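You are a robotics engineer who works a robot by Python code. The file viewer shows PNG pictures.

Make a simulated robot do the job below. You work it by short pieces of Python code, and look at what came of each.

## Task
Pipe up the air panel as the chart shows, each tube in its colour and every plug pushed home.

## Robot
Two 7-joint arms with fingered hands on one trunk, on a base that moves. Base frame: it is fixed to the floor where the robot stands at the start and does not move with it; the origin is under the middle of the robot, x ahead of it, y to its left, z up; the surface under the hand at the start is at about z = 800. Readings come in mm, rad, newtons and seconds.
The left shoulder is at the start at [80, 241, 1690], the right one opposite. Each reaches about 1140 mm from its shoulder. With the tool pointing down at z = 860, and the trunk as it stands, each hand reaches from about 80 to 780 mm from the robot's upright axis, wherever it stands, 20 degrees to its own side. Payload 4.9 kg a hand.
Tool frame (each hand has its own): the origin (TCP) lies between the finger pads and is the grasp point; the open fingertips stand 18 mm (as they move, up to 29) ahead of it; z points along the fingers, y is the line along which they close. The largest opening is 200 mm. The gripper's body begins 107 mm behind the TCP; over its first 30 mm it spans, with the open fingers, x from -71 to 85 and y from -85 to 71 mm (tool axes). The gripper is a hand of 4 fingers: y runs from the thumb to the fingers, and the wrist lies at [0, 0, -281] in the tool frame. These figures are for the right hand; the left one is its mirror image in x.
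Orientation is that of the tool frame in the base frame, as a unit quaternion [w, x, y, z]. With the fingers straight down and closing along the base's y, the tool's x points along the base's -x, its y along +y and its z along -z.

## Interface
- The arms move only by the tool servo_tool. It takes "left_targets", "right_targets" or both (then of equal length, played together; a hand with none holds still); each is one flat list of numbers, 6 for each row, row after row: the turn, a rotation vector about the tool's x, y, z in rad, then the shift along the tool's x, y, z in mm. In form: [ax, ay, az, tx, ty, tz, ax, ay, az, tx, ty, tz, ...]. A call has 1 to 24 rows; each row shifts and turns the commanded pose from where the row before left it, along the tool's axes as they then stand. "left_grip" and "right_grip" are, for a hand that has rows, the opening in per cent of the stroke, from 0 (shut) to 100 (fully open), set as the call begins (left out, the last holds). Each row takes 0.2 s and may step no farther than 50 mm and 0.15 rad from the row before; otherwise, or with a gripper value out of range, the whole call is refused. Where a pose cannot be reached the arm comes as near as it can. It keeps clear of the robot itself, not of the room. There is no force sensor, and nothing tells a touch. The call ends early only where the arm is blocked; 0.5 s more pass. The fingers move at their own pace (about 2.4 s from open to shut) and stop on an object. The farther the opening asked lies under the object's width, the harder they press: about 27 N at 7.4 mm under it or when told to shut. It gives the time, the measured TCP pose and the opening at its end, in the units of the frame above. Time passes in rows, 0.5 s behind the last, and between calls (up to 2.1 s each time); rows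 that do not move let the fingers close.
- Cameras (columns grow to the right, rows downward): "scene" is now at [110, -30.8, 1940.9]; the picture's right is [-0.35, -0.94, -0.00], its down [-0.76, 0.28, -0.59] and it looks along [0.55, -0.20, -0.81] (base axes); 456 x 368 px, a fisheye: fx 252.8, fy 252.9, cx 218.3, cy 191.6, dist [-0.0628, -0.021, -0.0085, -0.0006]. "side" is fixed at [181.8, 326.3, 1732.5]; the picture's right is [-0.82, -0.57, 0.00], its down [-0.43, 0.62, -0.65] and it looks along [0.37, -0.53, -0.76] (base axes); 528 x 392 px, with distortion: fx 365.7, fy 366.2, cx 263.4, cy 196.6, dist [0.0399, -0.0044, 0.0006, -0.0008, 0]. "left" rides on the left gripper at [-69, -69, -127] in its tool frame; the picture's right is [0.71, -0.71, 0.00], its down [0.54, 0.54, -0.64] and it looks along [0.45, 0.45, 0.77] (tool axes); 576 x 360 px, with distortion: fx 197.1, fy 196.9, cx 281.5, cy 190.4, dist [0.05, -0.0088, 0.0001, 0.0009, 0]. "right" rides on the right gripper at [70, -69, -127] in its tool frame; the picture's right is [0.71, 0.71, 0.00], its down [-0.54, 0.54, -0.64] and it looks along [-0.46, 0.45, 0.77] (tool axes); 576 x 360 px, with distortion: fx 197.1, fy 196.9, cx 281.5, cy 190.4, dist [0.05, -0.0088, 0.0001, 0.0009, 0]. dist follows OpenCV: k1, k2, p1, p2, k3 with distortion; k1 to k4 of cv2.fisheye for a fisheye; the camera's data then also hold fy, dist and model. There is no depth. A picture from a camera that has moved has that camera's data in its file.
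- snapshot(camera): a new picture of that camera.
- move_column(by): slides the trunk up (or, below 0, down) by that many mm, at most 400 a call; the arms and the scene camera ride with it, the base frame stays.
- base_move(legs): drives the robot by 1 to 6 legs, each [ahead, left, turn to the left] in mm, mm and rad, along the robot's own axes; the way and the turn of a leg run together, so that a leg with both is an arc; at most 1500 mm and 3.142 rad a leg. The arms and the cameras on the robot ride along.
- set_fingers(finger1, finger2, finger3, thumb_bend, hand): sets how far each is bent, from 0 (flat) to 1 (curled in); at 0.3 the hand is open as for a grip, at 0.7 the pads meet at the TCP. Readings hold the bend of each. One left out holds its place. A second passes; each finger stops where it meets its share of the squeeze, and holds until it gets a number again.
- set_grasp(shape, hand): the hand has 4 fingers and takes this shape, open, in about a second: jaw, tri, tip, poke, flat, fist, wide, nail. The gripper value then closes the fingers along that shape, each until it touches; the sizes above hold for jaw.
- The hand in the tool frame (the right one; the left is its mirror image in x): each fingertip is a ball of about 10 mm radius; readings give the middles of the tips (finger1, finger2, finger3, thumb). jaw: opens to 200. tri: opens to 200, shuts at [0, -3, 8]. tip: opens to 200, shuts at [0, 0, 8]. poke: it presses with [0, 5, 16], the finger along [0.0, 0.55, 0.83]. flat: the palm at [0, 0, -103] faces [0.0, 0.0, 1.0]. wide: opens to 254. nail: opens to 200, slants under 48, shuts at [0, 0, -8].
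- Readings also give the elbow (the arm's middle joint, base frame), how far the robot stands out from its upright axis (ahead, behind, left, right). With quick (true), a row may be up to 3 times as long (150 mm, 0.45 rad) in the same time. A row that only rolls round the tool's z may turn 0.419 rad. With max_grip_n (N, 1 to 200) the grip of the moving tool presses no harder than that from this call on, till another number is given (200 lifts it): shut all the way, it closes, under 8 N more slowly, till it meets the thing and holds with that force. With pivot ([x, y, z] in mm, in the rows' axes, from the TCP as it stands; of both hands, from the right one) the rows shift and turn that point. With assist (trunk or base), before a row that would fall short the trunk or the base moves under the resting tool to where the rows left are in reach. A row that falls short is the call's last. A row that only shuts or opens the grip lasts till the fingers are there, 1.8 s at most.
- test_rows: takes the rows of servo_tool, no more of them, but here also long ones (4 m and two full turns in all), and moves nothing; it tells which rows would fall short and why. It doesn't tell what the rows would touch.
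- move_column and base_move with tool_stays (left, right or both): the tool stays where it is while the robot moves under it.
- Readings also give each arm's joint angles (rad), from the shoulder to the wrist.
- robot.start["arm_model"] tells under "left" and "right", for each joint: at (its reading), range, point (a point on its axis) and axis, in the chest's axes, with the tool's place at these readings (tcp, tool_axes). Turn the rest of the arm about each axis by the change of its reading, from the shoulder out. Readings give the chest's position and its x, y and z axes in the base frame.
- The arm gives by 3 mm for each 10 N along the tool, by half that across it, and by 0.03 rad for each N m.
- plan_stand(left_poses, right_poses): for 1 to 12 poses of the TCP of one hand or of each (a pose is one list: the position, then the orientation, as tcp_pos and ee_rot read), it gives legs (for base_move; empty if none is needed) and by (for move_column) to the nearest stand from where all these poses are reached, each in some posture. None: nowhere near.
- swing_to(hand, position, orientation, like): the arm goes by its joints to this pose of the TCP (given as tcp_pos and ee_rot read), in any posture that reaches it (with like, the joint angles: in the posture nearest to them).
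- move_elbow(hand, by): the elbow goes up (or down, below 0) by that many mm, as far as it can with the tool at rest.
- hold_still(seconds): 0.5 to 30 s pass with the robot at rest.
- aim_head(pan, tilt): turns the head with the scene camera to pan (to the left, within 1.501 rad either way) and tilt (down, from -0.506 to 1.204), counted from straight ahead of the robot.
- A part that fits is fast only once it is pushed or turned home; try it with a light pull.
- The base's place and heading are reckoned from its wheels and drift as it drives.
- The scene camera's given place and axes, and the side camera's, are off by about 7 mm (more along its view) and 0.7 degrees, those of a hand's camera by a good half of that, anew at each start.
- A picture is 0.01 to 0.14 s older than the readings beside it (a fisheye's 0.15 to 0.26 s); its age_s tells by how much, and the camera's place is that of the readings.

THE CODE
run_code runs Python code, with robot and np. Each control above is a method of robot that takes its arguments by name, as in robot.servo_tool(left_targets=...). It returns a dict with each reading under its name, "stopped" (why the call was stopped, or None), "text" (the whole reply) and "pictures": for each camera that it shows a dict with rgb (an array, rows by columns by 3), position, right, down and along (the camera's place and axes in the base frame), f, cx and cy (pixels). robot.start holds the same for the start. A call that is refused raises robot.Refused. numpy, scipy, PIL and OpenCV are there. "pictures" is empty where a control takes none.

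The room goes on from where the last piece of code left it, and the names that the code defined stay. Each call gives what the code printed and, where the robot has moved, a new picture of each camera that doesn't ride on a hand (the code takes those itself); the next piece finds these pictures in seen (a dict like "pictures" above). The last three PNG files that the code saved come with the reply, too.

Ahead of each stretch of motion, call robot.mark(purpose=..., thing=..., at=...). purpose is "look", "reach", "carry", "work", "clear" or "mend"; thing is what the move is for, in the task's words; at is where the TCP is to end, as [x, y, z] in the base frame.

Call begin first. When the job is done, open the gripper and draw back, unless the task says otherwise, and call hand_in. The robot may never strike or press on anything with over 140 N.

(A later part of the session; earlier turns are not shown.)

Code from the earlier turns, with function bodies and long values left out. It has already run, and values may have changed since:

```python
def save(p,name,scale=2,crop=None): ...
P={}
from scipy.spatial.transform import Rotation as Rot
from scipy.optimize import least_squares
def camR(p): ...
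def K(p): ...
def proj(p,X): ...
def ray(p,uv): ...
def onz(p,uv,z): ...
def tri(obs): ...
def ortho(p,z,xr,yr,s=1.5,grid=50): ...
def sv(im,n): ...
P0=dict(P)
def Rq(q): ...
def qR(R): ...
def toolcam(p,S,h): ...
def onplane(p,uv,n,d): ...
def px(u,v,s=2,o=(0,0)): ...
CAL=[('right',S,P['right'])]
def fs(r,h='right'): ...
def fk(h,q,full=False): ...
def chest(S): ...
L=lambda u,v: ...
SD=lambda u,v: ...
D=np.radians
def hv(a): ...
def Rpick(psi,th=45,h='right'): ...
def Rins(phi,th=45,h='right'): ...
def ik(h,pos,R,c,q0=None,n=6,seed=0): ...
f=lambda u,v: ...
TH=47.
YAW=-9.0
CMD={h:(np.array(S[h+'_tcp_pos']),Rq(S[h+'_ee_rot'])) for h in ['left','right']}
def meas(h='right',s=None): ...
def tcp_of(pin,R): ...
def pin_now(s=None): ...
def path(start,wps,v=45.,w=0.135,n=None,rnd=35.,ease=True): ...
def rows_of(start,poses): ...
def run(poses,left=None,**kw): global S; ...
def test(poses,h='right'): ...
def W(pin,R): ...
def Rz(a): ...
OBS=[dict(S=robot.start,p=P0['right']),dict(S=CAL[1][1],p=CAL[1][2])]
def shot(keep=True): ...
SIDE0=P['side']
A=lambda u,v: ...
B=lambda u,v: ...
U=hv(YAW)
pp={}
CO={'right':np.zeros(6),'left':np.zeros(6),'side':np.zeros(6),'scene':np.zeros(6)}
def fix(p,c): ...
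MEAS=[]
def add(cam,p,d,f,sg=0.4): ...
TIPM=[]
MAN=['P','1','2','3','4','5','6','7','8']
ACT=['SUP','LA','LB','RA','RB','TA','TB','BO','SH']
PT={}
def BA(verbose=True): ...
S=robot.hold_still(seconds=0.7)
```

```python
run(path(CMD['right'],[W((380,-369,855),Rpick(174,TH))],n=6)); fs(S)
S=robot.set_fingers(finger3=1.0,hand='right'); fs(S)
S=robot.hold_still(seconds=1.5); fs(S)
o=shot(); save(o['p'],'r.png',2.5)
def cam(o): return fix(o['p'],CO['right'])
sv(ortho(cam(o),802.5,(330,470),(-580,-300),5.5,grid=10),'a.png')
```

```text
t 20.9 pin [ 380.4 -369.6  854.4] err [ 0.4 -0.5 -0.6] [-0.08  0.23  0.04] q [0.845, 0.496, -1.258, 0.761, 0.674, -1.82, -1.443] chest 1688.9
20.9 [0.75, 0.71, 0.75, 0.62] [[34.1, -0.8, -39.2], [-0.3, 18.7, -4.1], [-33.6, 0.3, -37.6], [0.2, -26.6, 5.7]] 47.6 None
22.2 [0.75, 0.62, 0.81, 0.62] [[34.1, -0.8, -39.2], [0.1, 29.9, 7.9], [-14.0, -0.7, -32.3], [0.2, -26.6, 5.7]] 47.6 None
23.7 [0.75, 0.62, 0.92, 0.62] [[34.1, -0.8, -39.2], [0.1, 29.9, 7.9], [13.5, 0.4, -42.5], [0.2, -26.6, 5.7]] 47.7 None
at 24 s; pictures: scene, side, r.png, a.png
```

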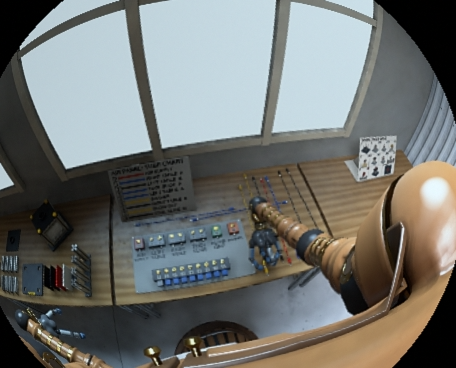

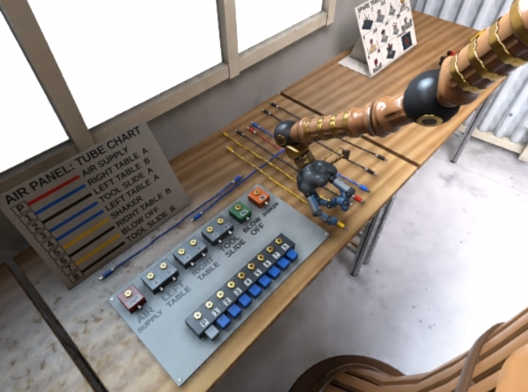

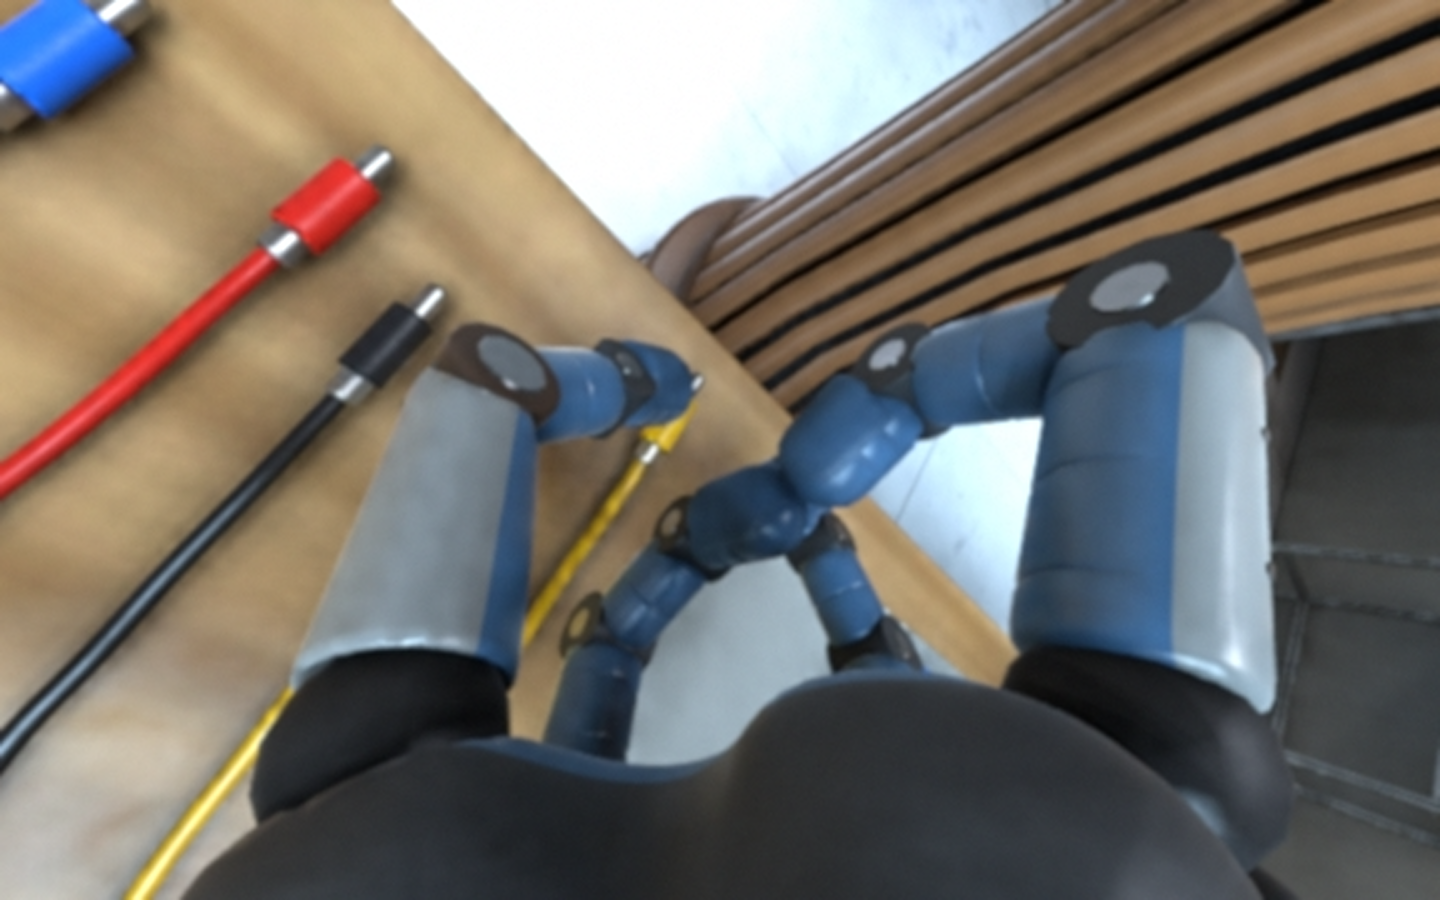

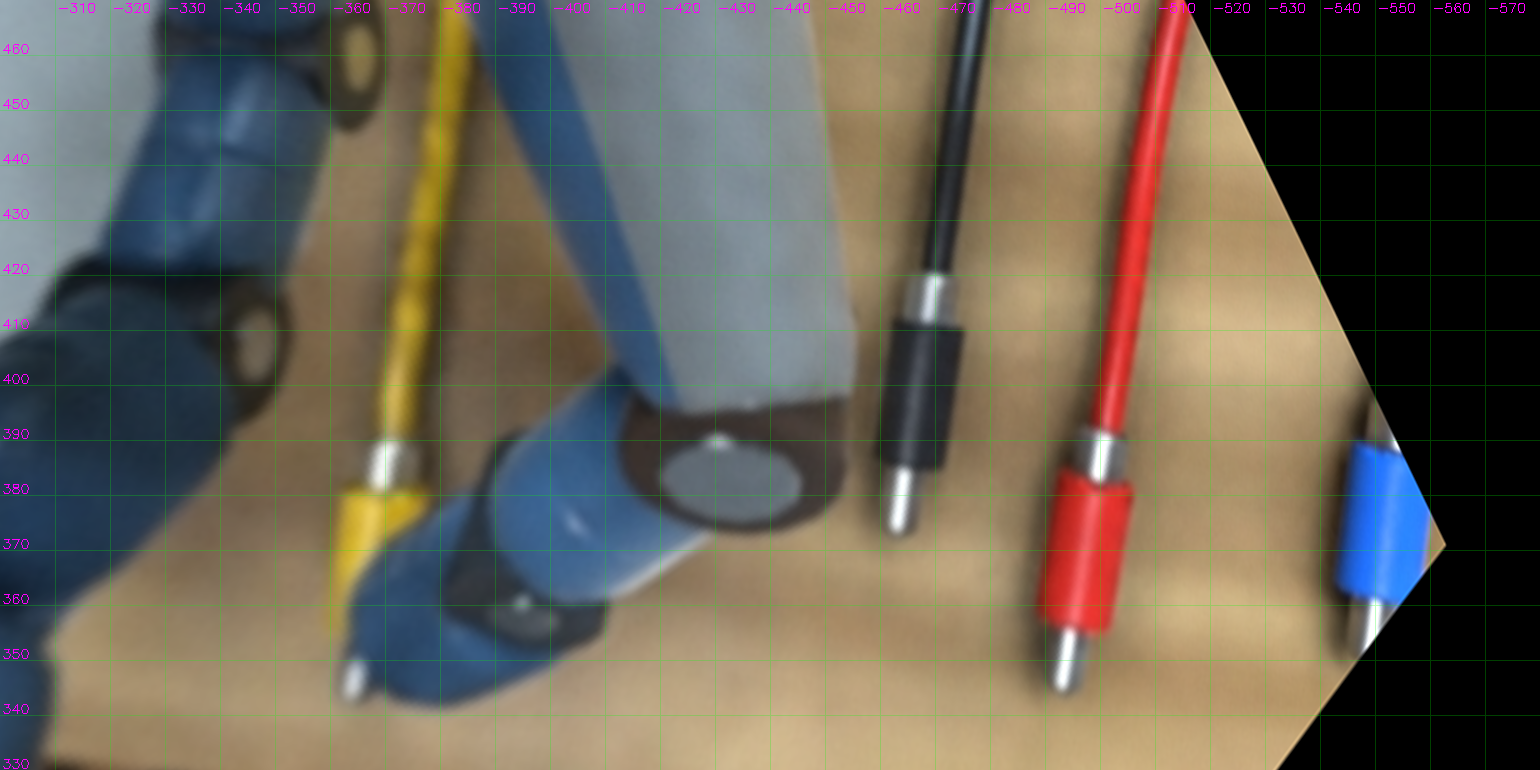

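```python
def o2px(q,z,xr,yr,s): return lambda u,v: proj(q,np.array([xr[1]-v/s,yr[1]-u/s,z]))
f=o2px(cam(o),802.5,(330,470),(-580,-300),5.5)
add('right',o['p'],{'rn':(1086,551),'k1n':(919,395)},f,0.4)
add('right',o['p'],{'rfer':(1103,455),'k1fer':(933,297),'y1fer':(391,465)},f,0.7)
BA()
```

```text
rms px 0.22 plug z,port z,yaw,pitch 804.1 837.1 -8.66 38.15 sd [2.39 2.5  0.   0.19]
right [-5.7  3.2  0.3] [0.22 0.06 0.27] sd [0.8 0.9 1.5] [0.21 0.18 0.23]
left [-0.4 -1.5 -1.4] [ 0.2   0.11 -0.17] sd [2.3 2.4 2.3] [0.3  0.24 0.23]
side [-1.8  4.3  0.1] [ 0.    0.16 -0.06] sd [4.6 4.9 4.7] [0.24 0.22 0.22]
big []
{'1': [523.6, 76.3, 837.1], '2': [517.9, 38.6, 837.1], '3': [512.1, 0.8, 837.1], '4': [506.4, -36.9, 837.1], '5': [500.6, -74.6, 837.1], '6': [494.9, -112.3, 837.1], '7': [489.1, -150.0, 837.1], '8': [483.4, -187.7, 837.1], 'BO': [658.0, -218.9, 837.1], 'LA': [707.0, 102.7, 837.1], 'LB': [700.7, 61.6, 837.1], 'P': [529.4, 114.0, 837.1], 'RA': [691.3, -0.8, 837.1], 'RB': [684.9, -42.6, 837.1], 'SH': [645.1, -303.4, 837.1], 'SUP': [717.5, 171.3, 837.1], 'TA': [675.3, -105.3, 837.1], 'TB': [668.9, -147.5, 837.1], 'b1fer': [393.0, -552.9, 804.1], 'b1n': [375.7, -551.2, 804.0], 'k1fer': [416.5, -469.0, 804.1], 'k1n': [398.9, -466.9, 804.0], 'rfer': [388.1, -499.5, 804.1], 'rn': [370.6, -496.7, 804.0], 'y1fer': [387.1, -371.1, 804.1], 'y1n': [369.2, -369.2, 804.1], 'y2n': [440.0, -429.8, 804.1]}
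at 24 s; pictures: none, as the robot has not moved
```

```python
robot.mark(purpose='reach',thing='yellow tube',at=[376,-370,812])
Rp=Rpick(173,TH)
run(path(CMD['right'],[W((371.5,-369.3,809),Rp)],n=5)); fs(S)
o=shot(); save(o['p'],'r.png',2.5)
sv(ortho(cam(o),804,(330,470),(-580,-300),5.5,grid=10),'a.png')
print(meas()[0]+np.array(S['right_fingertips'])@meas()[1].T)
```

```text
t 25.2 pin [ 373.  -370.7  809.8] err [ 1.5 -1.3  0.7] [-0.28  0.5   0.26] q [0.543, 0.572, -1.14, 0.339, 0.801, -1.595, -1.548] chest 1689.6
25.2 [0.75, 0.62, 1.0, 0.62] [[34.9, 0.1, -39.0], [3.2, 29.6, 7.8], [26.4, -0.2, -57.0], [0.5, -26.3, 5.6]] 46.7 None
[[ 383.45347568 -371.50266976  866.7809045 ]
 [ 373.91606891 -340.99347484  811.6120102 ]
 [ 402.30056174 -373.99758732  872.68875804]
 [ 370.77739273 -396.91357547  811.43578013]]
at 25 s; pictures: scene, side, r.png, a.png
```

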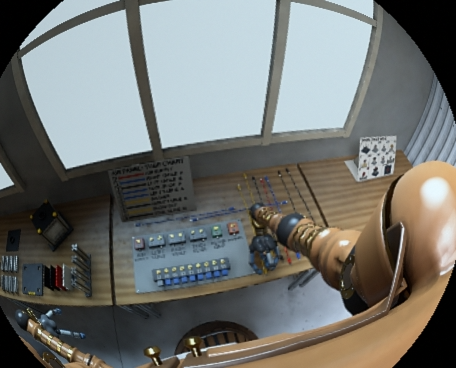

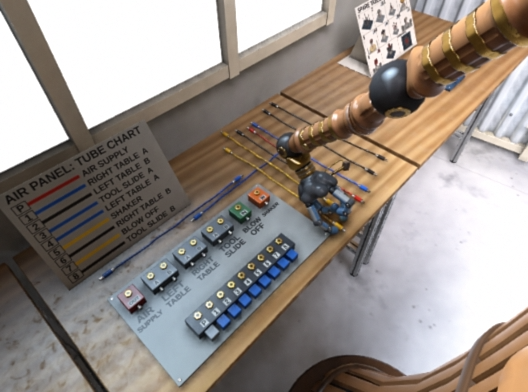

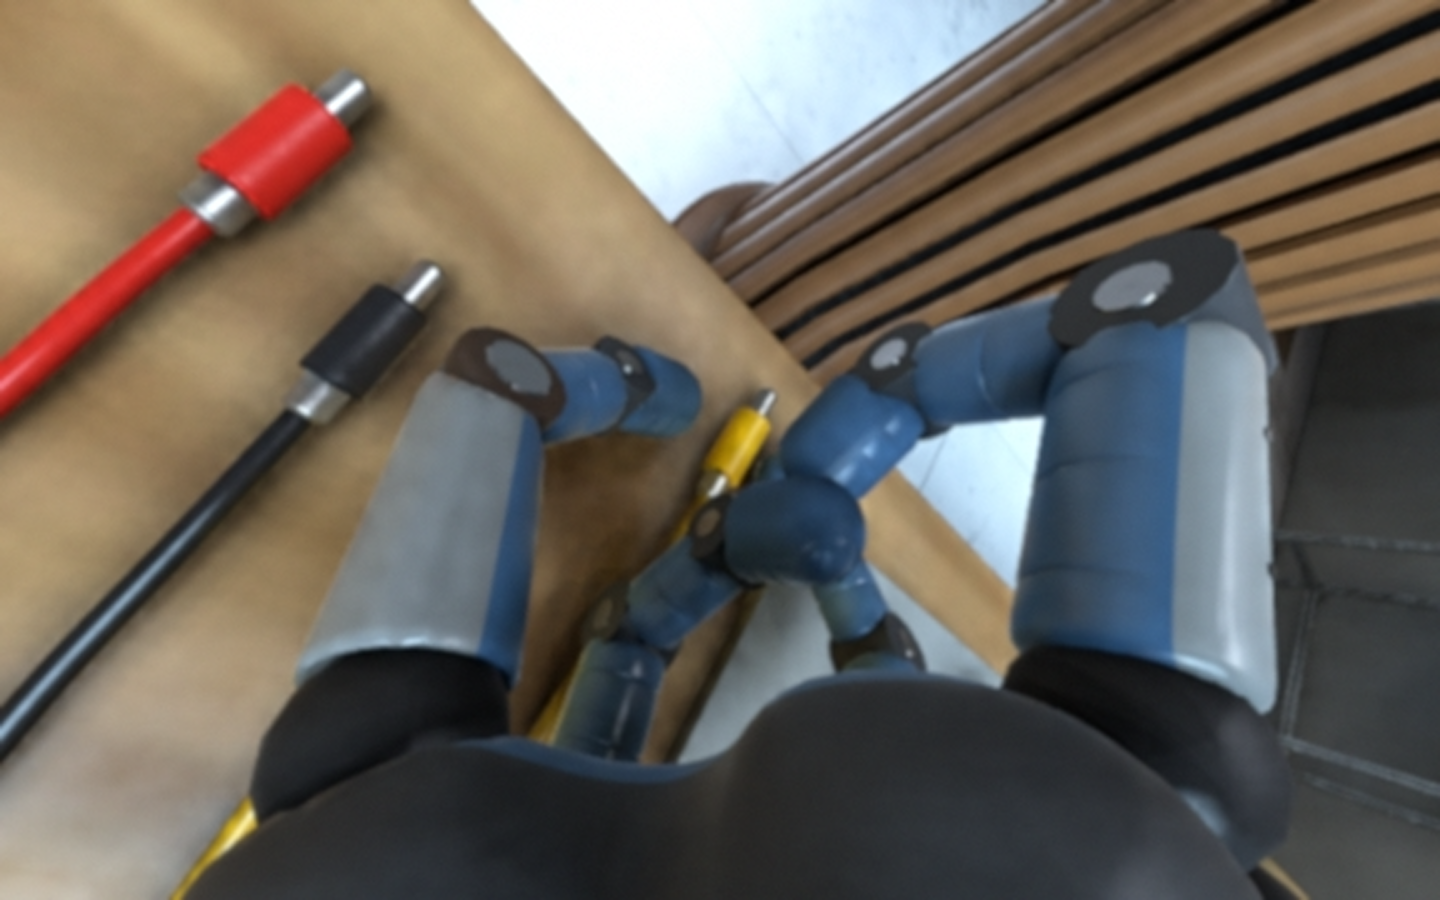

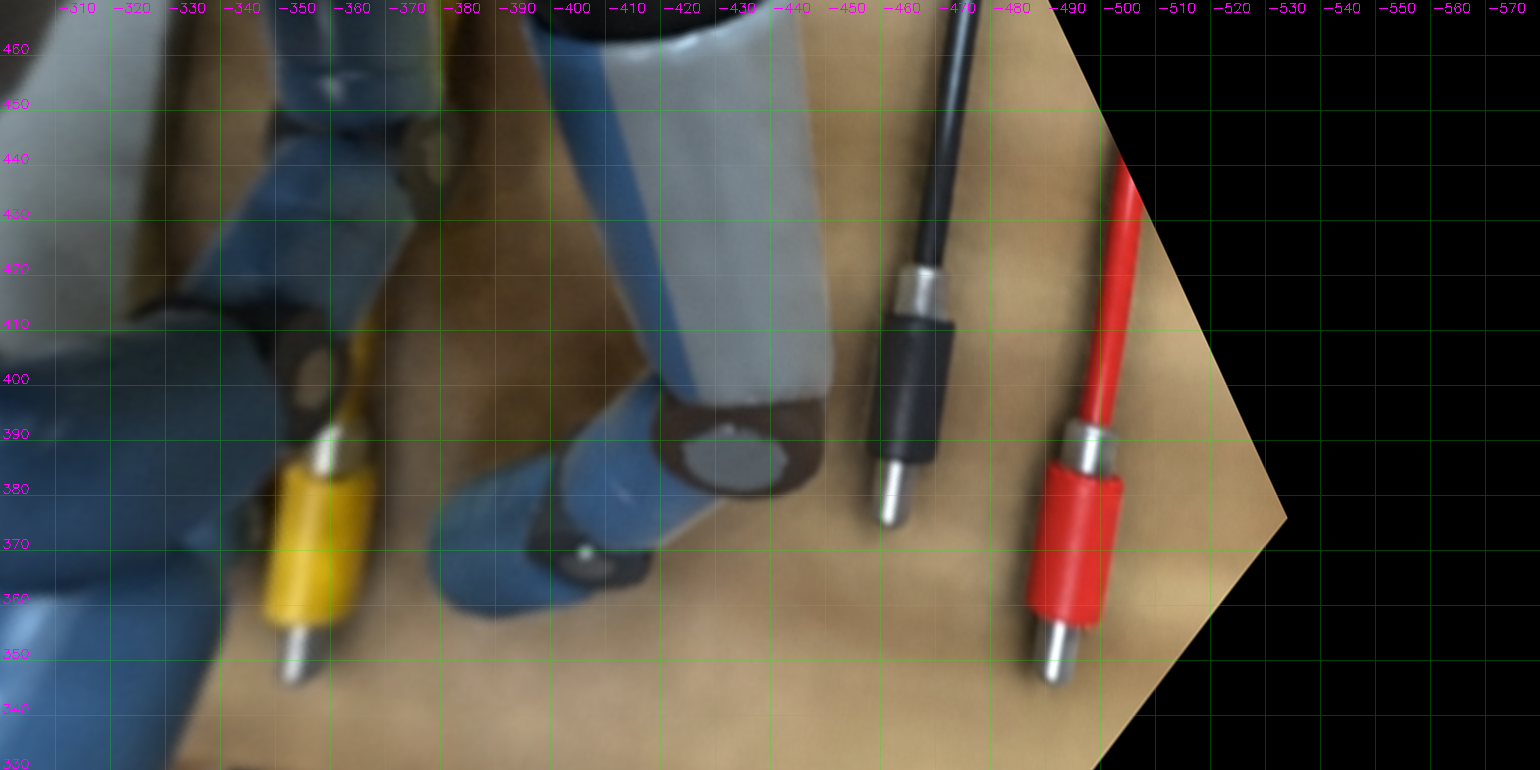

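```python
TH=45.; Rp=Rpick(172,TH)
run(path(CMD['right'],[W((372,-363,810),Rp)],n=2)); fs(S)
S=robot.set_fingers(finger2=0.72,thumb_bend=0.72,hand='right'); fs(S)
o=shot(); save(o['p'],'r.png',8,crop=(230,110,360,230))
print(meas()[0]+np.array(S['right_fingertips'])@meas()[1].T, pin_now())
```

```text
t 26.4 pin [ 374.1 -366.5  810.4] err [ 2.1 -3.5  0.3] [0.05 0.26 0.29] q [0.707, 0.513, -1.189, 0.548, 0.726, -1.651, -1.485] chest 1689.6
26.4 [0.75, 0.63, 1.0, 0.63] [[34.9, 0.1, -39.0], [0.8, 28.7, 7.2], [26.4, -0.2, -57.0], [-0.4, -23.7, 3.1]] 43.6 None
27.7 [0.75, 0.64, 1.0, 0.78] [[34.9, 0.1, -39.0], [3.0, 23.7, 8.2], [26.4, -0.2, -57.0], [0.6, -2.8, 5.8]] 41.2 None
[[ 383.32711214 -366.36015034  868.64678826]
 [ 375.73178879 -341.42705753  812.76242599]
 [ 401.86119449 -369.26178774  875.31074293]
 [ 375.42012343 -368.14169872  812.73394882]] [ 375.17392511 -365.27888993  811.25283024]
at 28 s; pictures: scene, side, r.png
```

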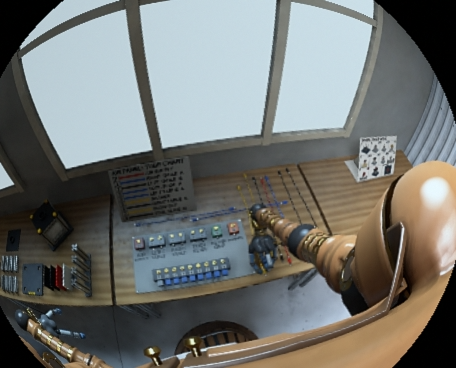

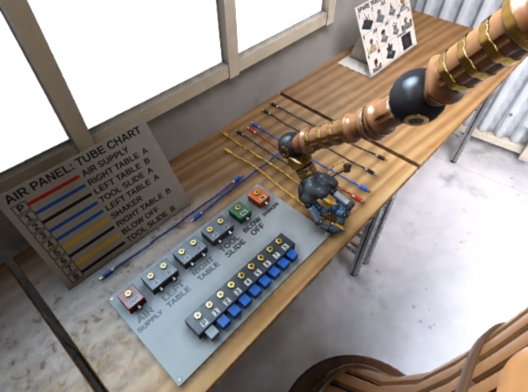

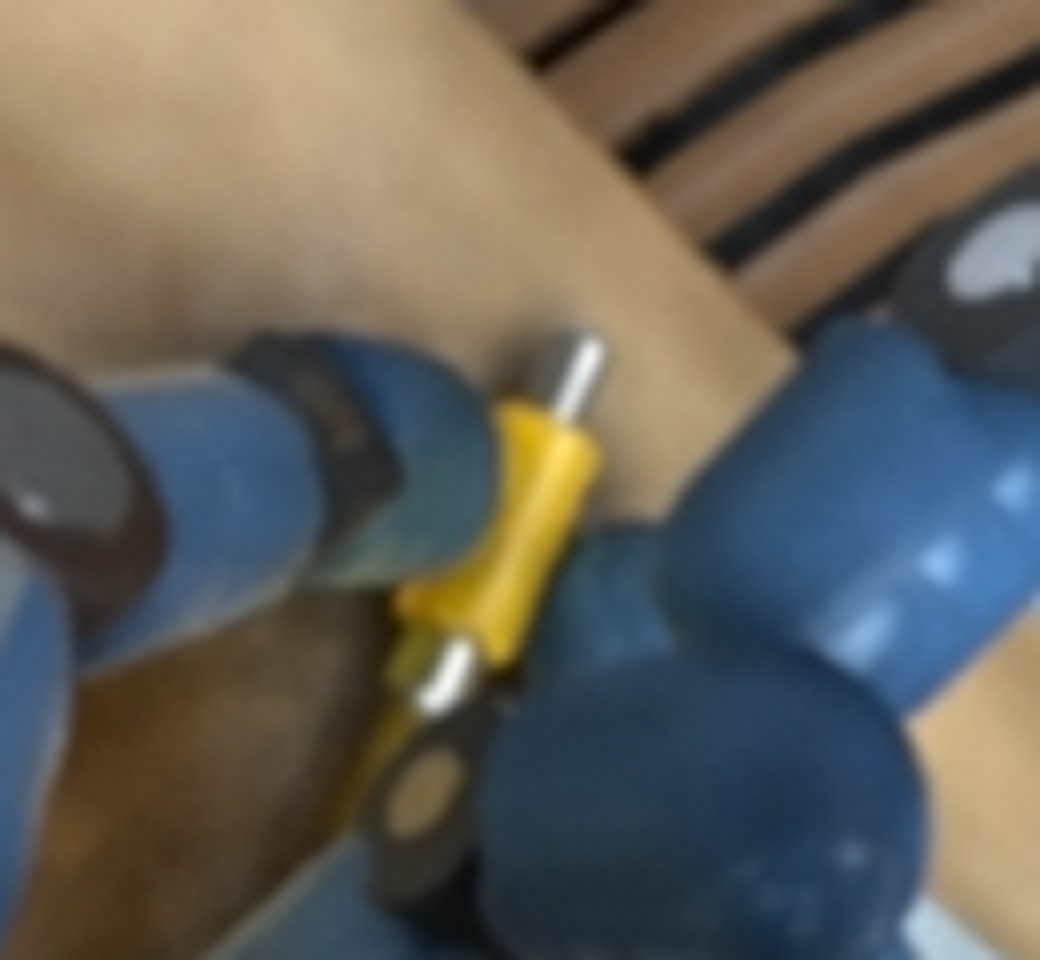

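```python
robot.mark(purpose='carry',thing='yellow tube',at=[385,-355,890])
run(path(CMD['right'],[W((373,-363,825),Rp),W((385,-355,885),Rp)],v=18)); fs(S)
o=shot(); save(o['p'],'r.png',8,crop=(230,110,360,230))
P['side']=robot.snapshot(camera='side')['pictures']['side']; save(P['side'],'s.png',8,crop=(250,130,390,250))
```

```text
t 30.3 pin [ 384.9 -354.9  884.2] err [-0.1  0.1 -0.8] [-0.11  0.02  0.23] q [1.011, 0.447, -1.318, 0.99, 0.632, -1.92, -1.363] chest 1689.8
30.3 [0.75, 0.68, 1.0, 0.72] [[34.9, 0.1, -39.0], [-1.7, 14.0, 9.1], [26.4, -0.2, -57.0], [0.1, -3.7, 3.4]] 40.1 None
at 30 s; pictures: scene, side, r.png, s.png
```

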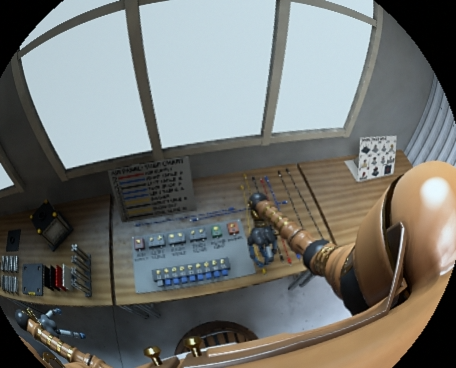

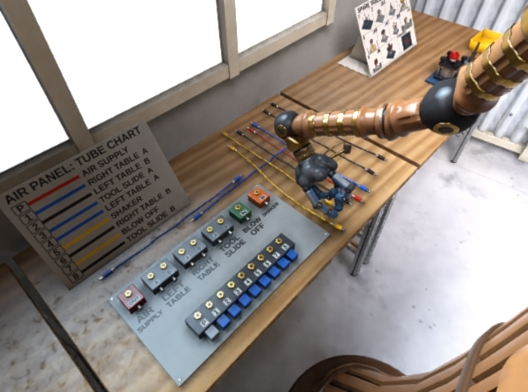

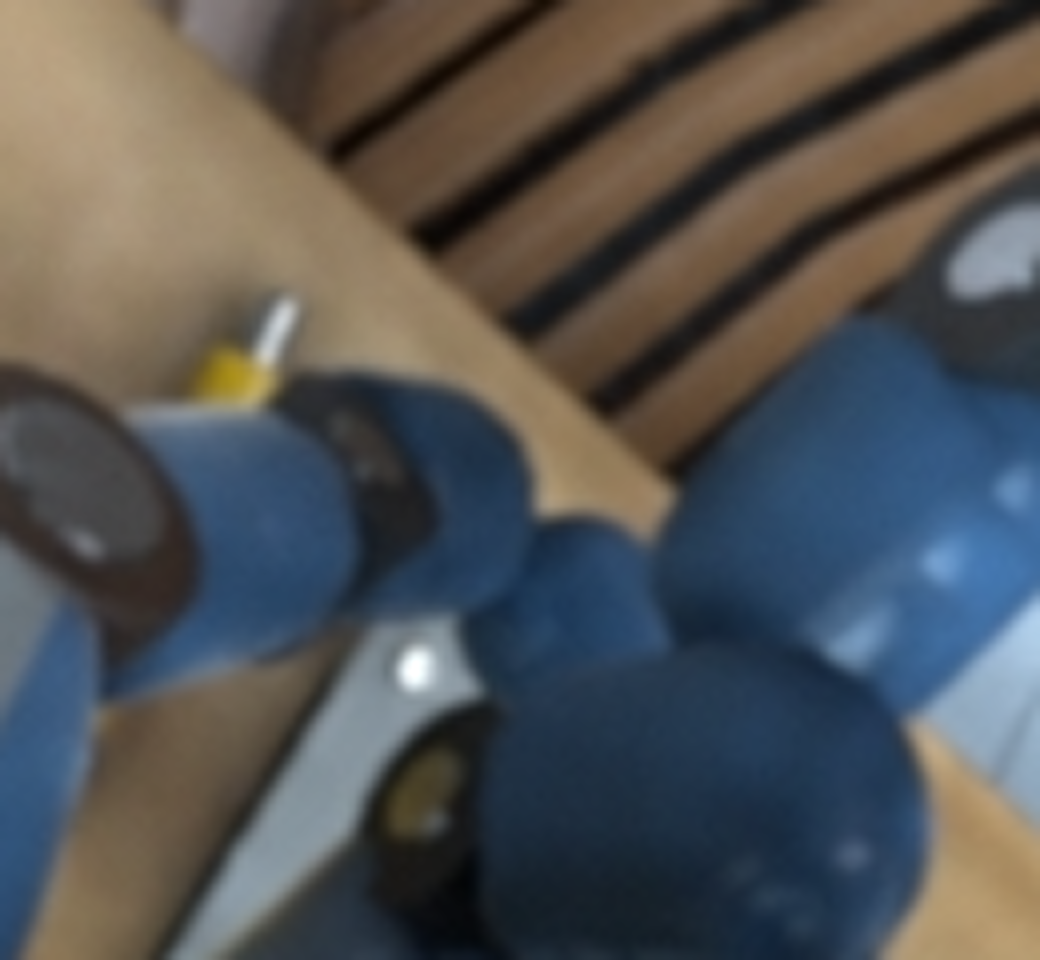

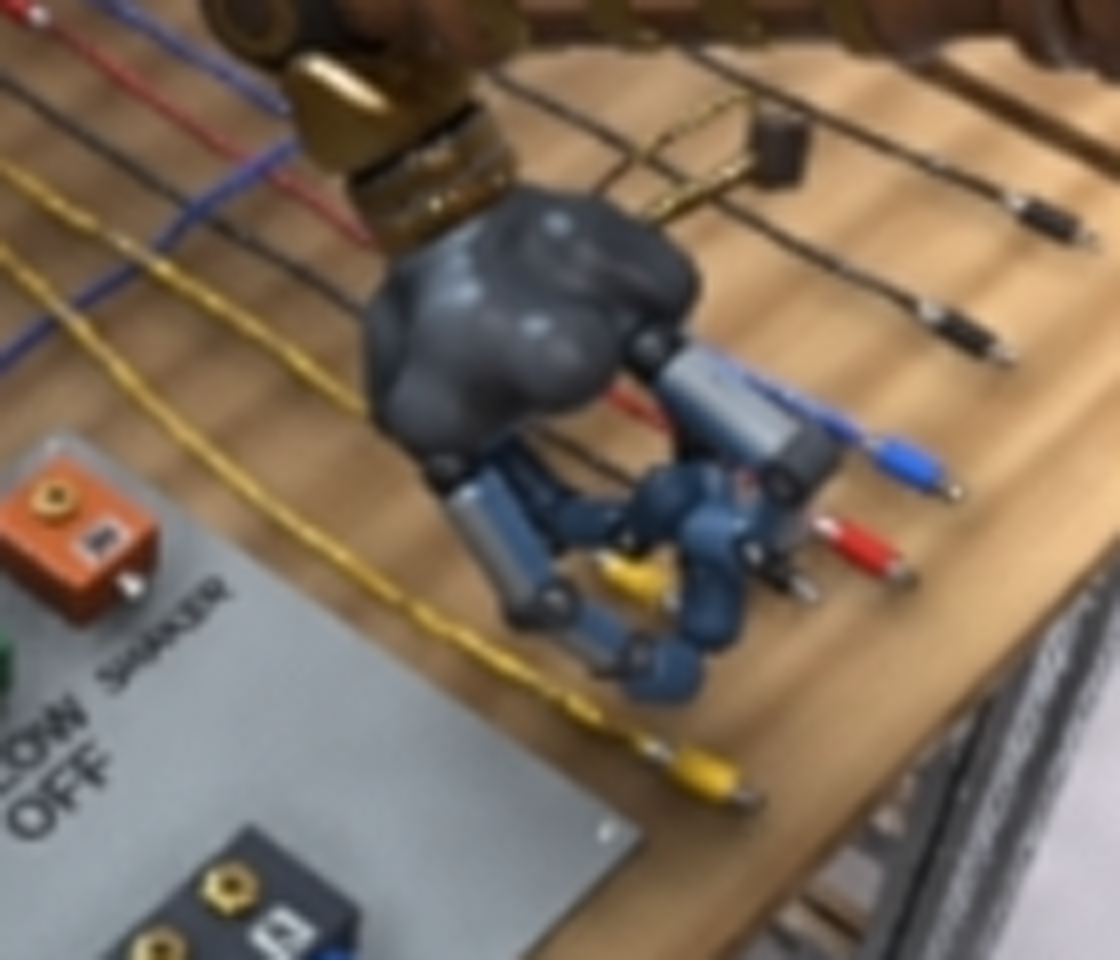

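```python
robot.mark(purpose='mend',thing='yellow tube',at=[378,-360,835])
S=robot.set_fingers(finger2=0.62,thumb_bend=0.62,hand='right'); fs(S)
TH=42.; Rp=Rpick(172,TH)
run(path(CMD['right'],[W((373,-358,828),Rp)],n=4)); fs(S)
o=shot(); save(o['p'],'r.png',8,crop=(230,110,360,230))
sv(ortho(cam(o),804,(330,470),(-580,-300),5.5,grid=10),'a.png')
```

```text
31.3 [0.75, 0.62, 1.0, 0.62] [[34.9, 0.1, -39.0], [0.2, 29.8, 9.1], [26.4, -0.2, -57.0], [0.6, -27.0, 7.4]] 48.5 None
t 32.6 pin [ 374.2 -359.9  826.6] err [ 1.3 -1.8 -1.4] [-0.3   0.3   0.14] q [0.948, 0.438, -1.299, 0.836, 0.62, -1.747, -1.408] chest 1689.8
32.6 [0.75, 0.62, 1.0, 0.63] [[34.9, 0.1, -39.0], [0.2, 29.8, 9.5], [26.4, -0.2, -57.0], [0.6, -26.5, 6.0]] 47.9 None
at 33 s; pictures: scene, side, r.png, a.png
```

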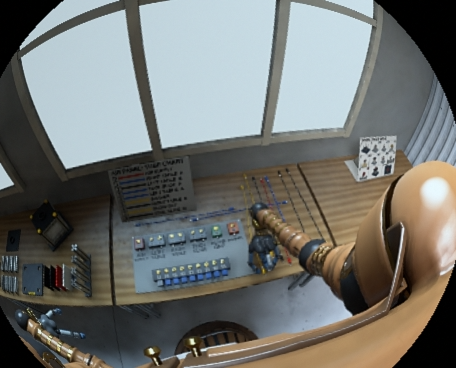

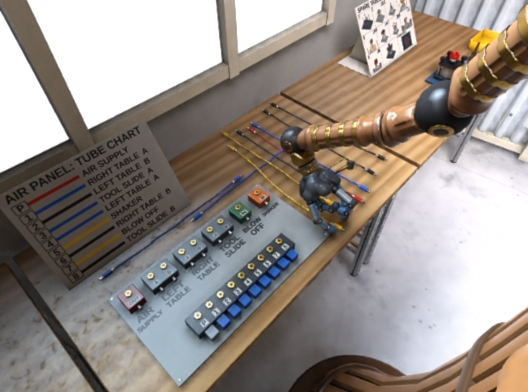

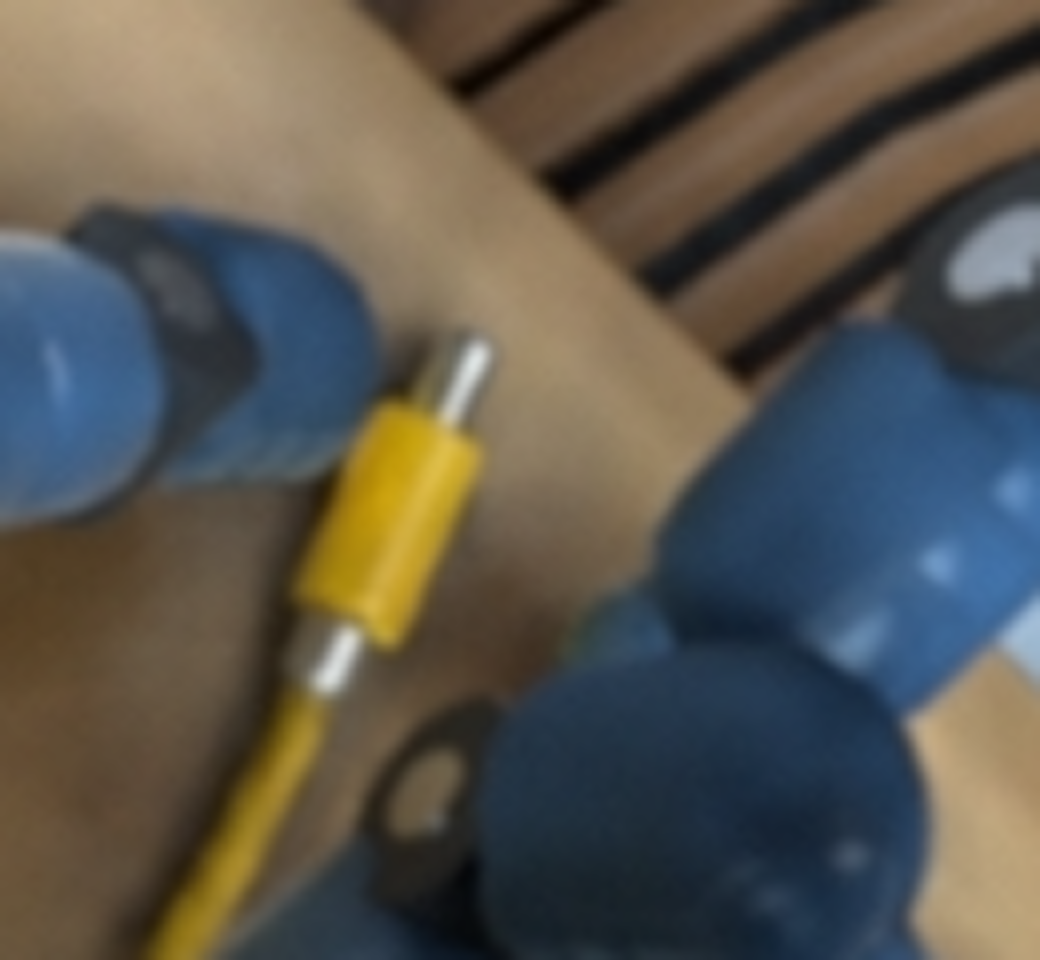

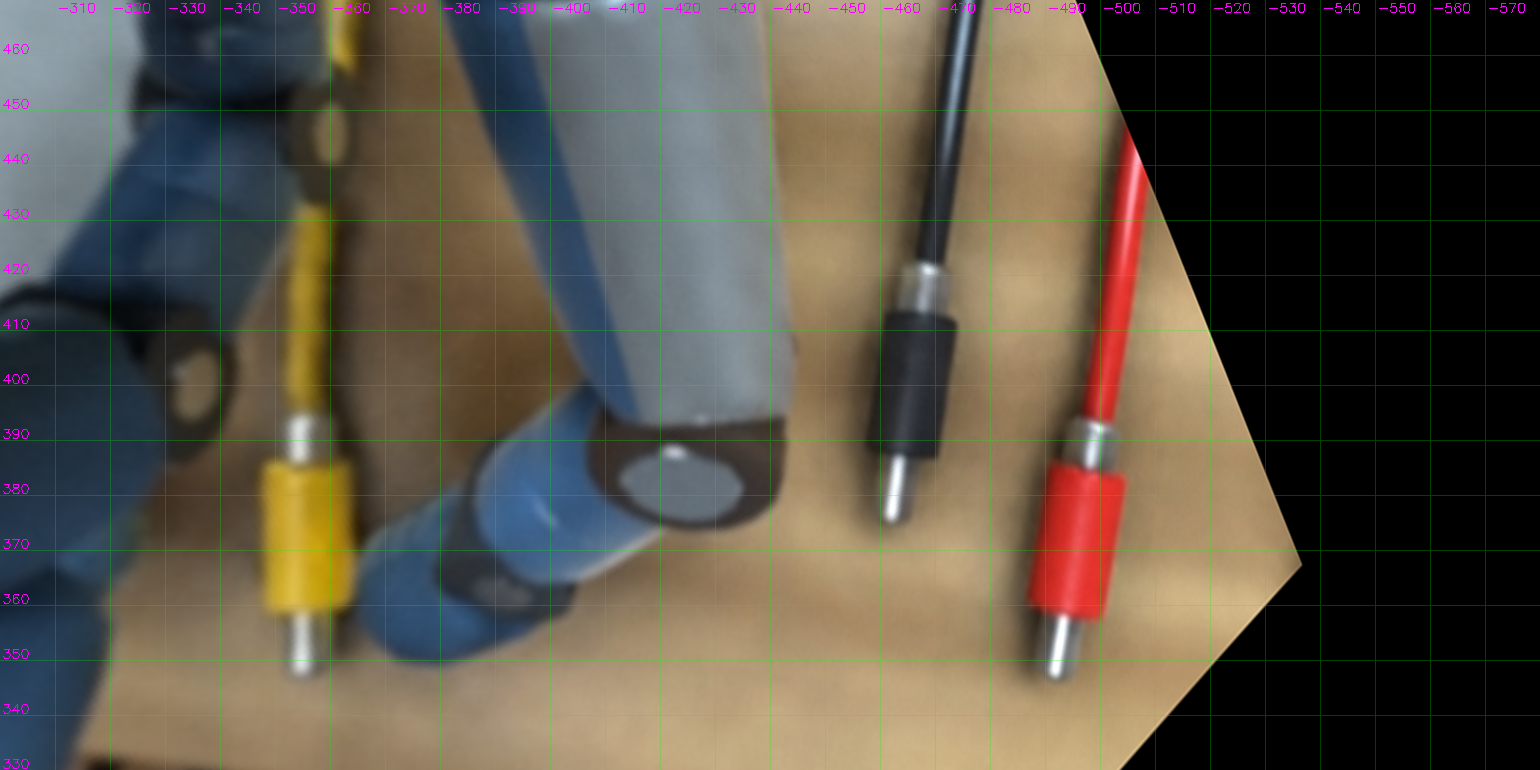

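```python
T_CAM=toolcam(P0['right'],robot.start,'right')
CAM_P=np.array([70,-69,-127.]); 
def tcp_from_pic(p):
    R=camR(p)@camR(T_CAM).T; return np.array(p['position'])-R@T_CAM['position'],R
print(T_CAM['position'],[ (tcp_from_pic(o['p'])[0]-meas('right',o['S'])[0]).round(1) for o in OBS])
def tipsw(): t,R=meas(); return (t+np.array(S['right_fingertips'])@R.T)[[1,3]].round(1)
robot.mark(purpose='mend',thing='yellow tube',at=[380,-356,812])
S=robot.set_fingers(finger2=0.645,thumb_bend=0.635,hand='right'); fs(S)
Rp=Rpick(179,TH)
run(path(CMD['right'],[W((374,-355,808),Rp)],n=3)); fs(S); print(tipsw())
o=shot(); save(o['p'],'r.png',8,crop=(230,110,360,230)); print(tcp_from_pic(o['p'])[0]-CMD['right'][0])
sv(ortho(cam(o),804,(330,470),(-580,-300),5.5,grid=10),'a.png')
```

```text
[  69.4         -70.44785885 -126.14114786] [array([-0.,  0.,  0.]), array([-1.3,  1.5,  1.9]), array([0.6, 0.3, 2.2]), array([-0.1, -0.3,  1.6]), array([2. , 1.9, 1.6]), array([-0.5,  3.1,  1.3]), array([ 1.1, -0.1,  1.1]), array([-0.4,  1. ,  3. ])]
33.5 [0.75, 0.64, 1.0, 0.63] [[34.9, 0.1, -39.0], [0.1, 25.0, 9.3], [26.4, -0.2, -57.0], [-0.3, -25.0, 5.6]] 47.0 None
t 34.6 pin [ 374.5 -355.4  810.5] err [ 0.5 -0.3  2.5] [-0.39  0.46  0.29] q [0.819, 0.464, -1.3, 0.73, 0.634, -1.679, -1.475] chest 1690.1
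34.6 [0.75, 0.65, 1.0, 0.63] [[34.9, 0.1, -39.0], [2.3, 23.7, 6.8], [26.4, -0.2, -57.0], [0.0, -23.0, 4.7]] 45.2 None
[[ 373.4 -331.6  812.3]
 [ 375.9 -378.4  812.6]]
[ 0.82291829 -0.46636089  3.4907898 ]
at 35 s; pictures: scene, side, r.png, a.png
```

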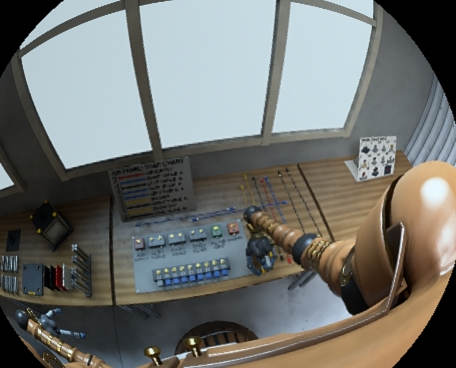

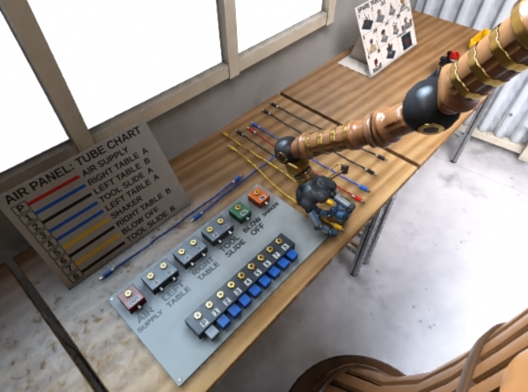

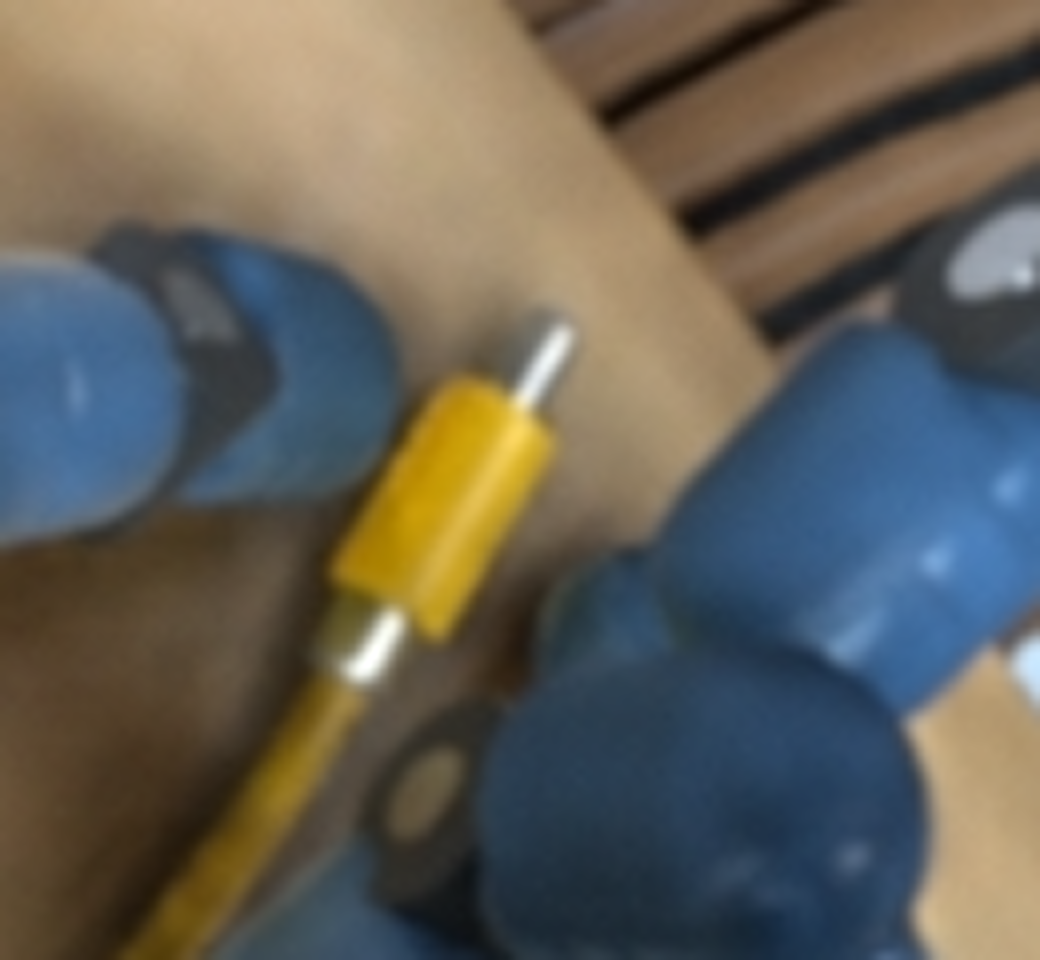

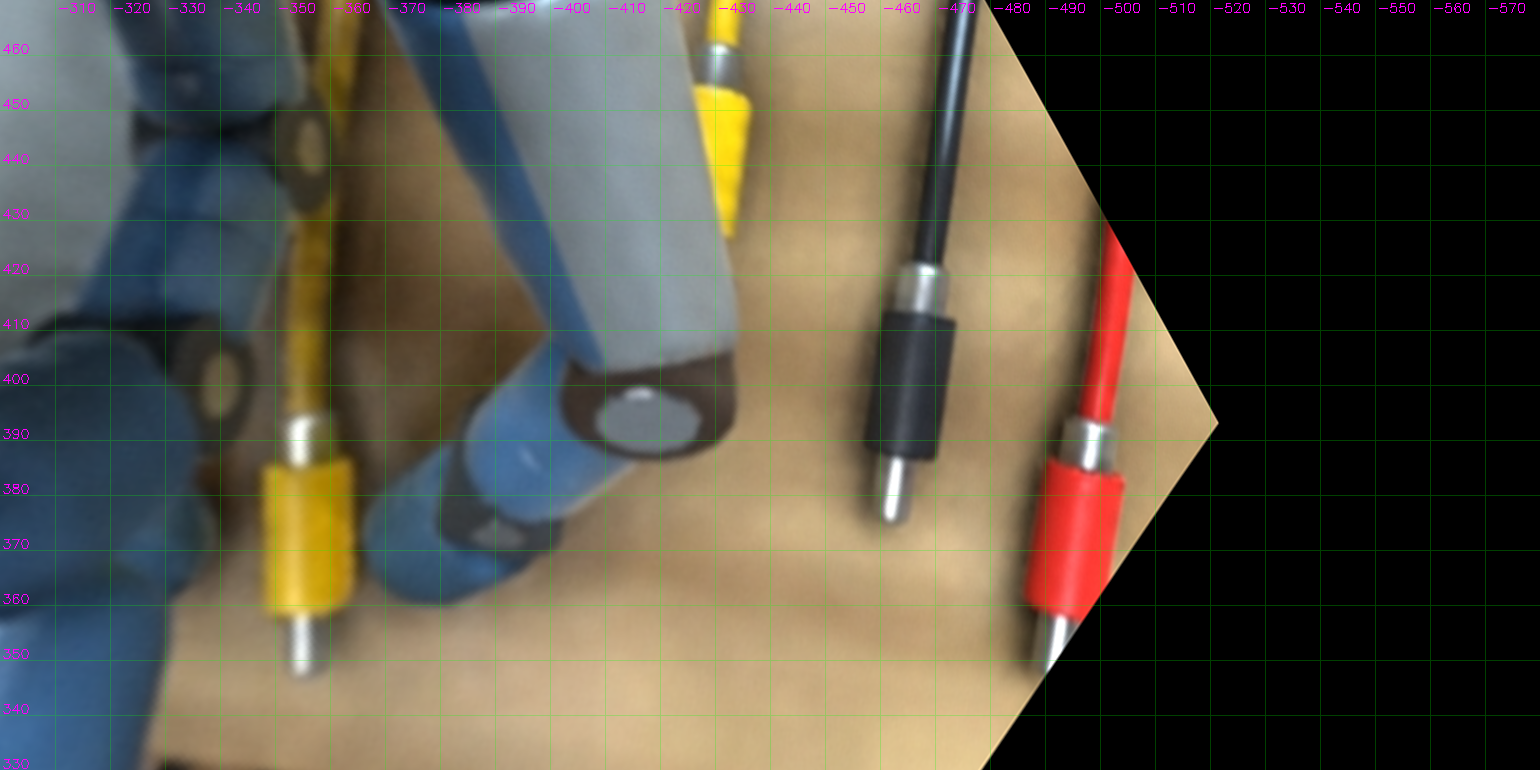

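```python
S=robot.set_fingers(finger2=0.8,thumb_bend=0.8,hand='right'); fs(S); print(tipsw(),pin_now())
o=shot(); save(o['p'],'r.png',8,crop=(230,110,360,230))
sv(ortho(cam(o),804,(330,470),(-580,-300),5.5,grid=10),'a.png')
```

```text
35.9 [0.75, 0.63, 1.0, 0.79] [[34.9, 0.1, -39.0], [3.4, 27.2, 8.8], [26.4, -0.2, -57.0], [-0.2, 6.2, -2.6]] 35.6 None
[[ 372.4 -331.5  811.3]
 [ 382.4 -352.6  817.4]] [ 375.49705262 -358.73597349  810.19194974]
at 36 s; pictures: scene, side, r.png, a.png
```

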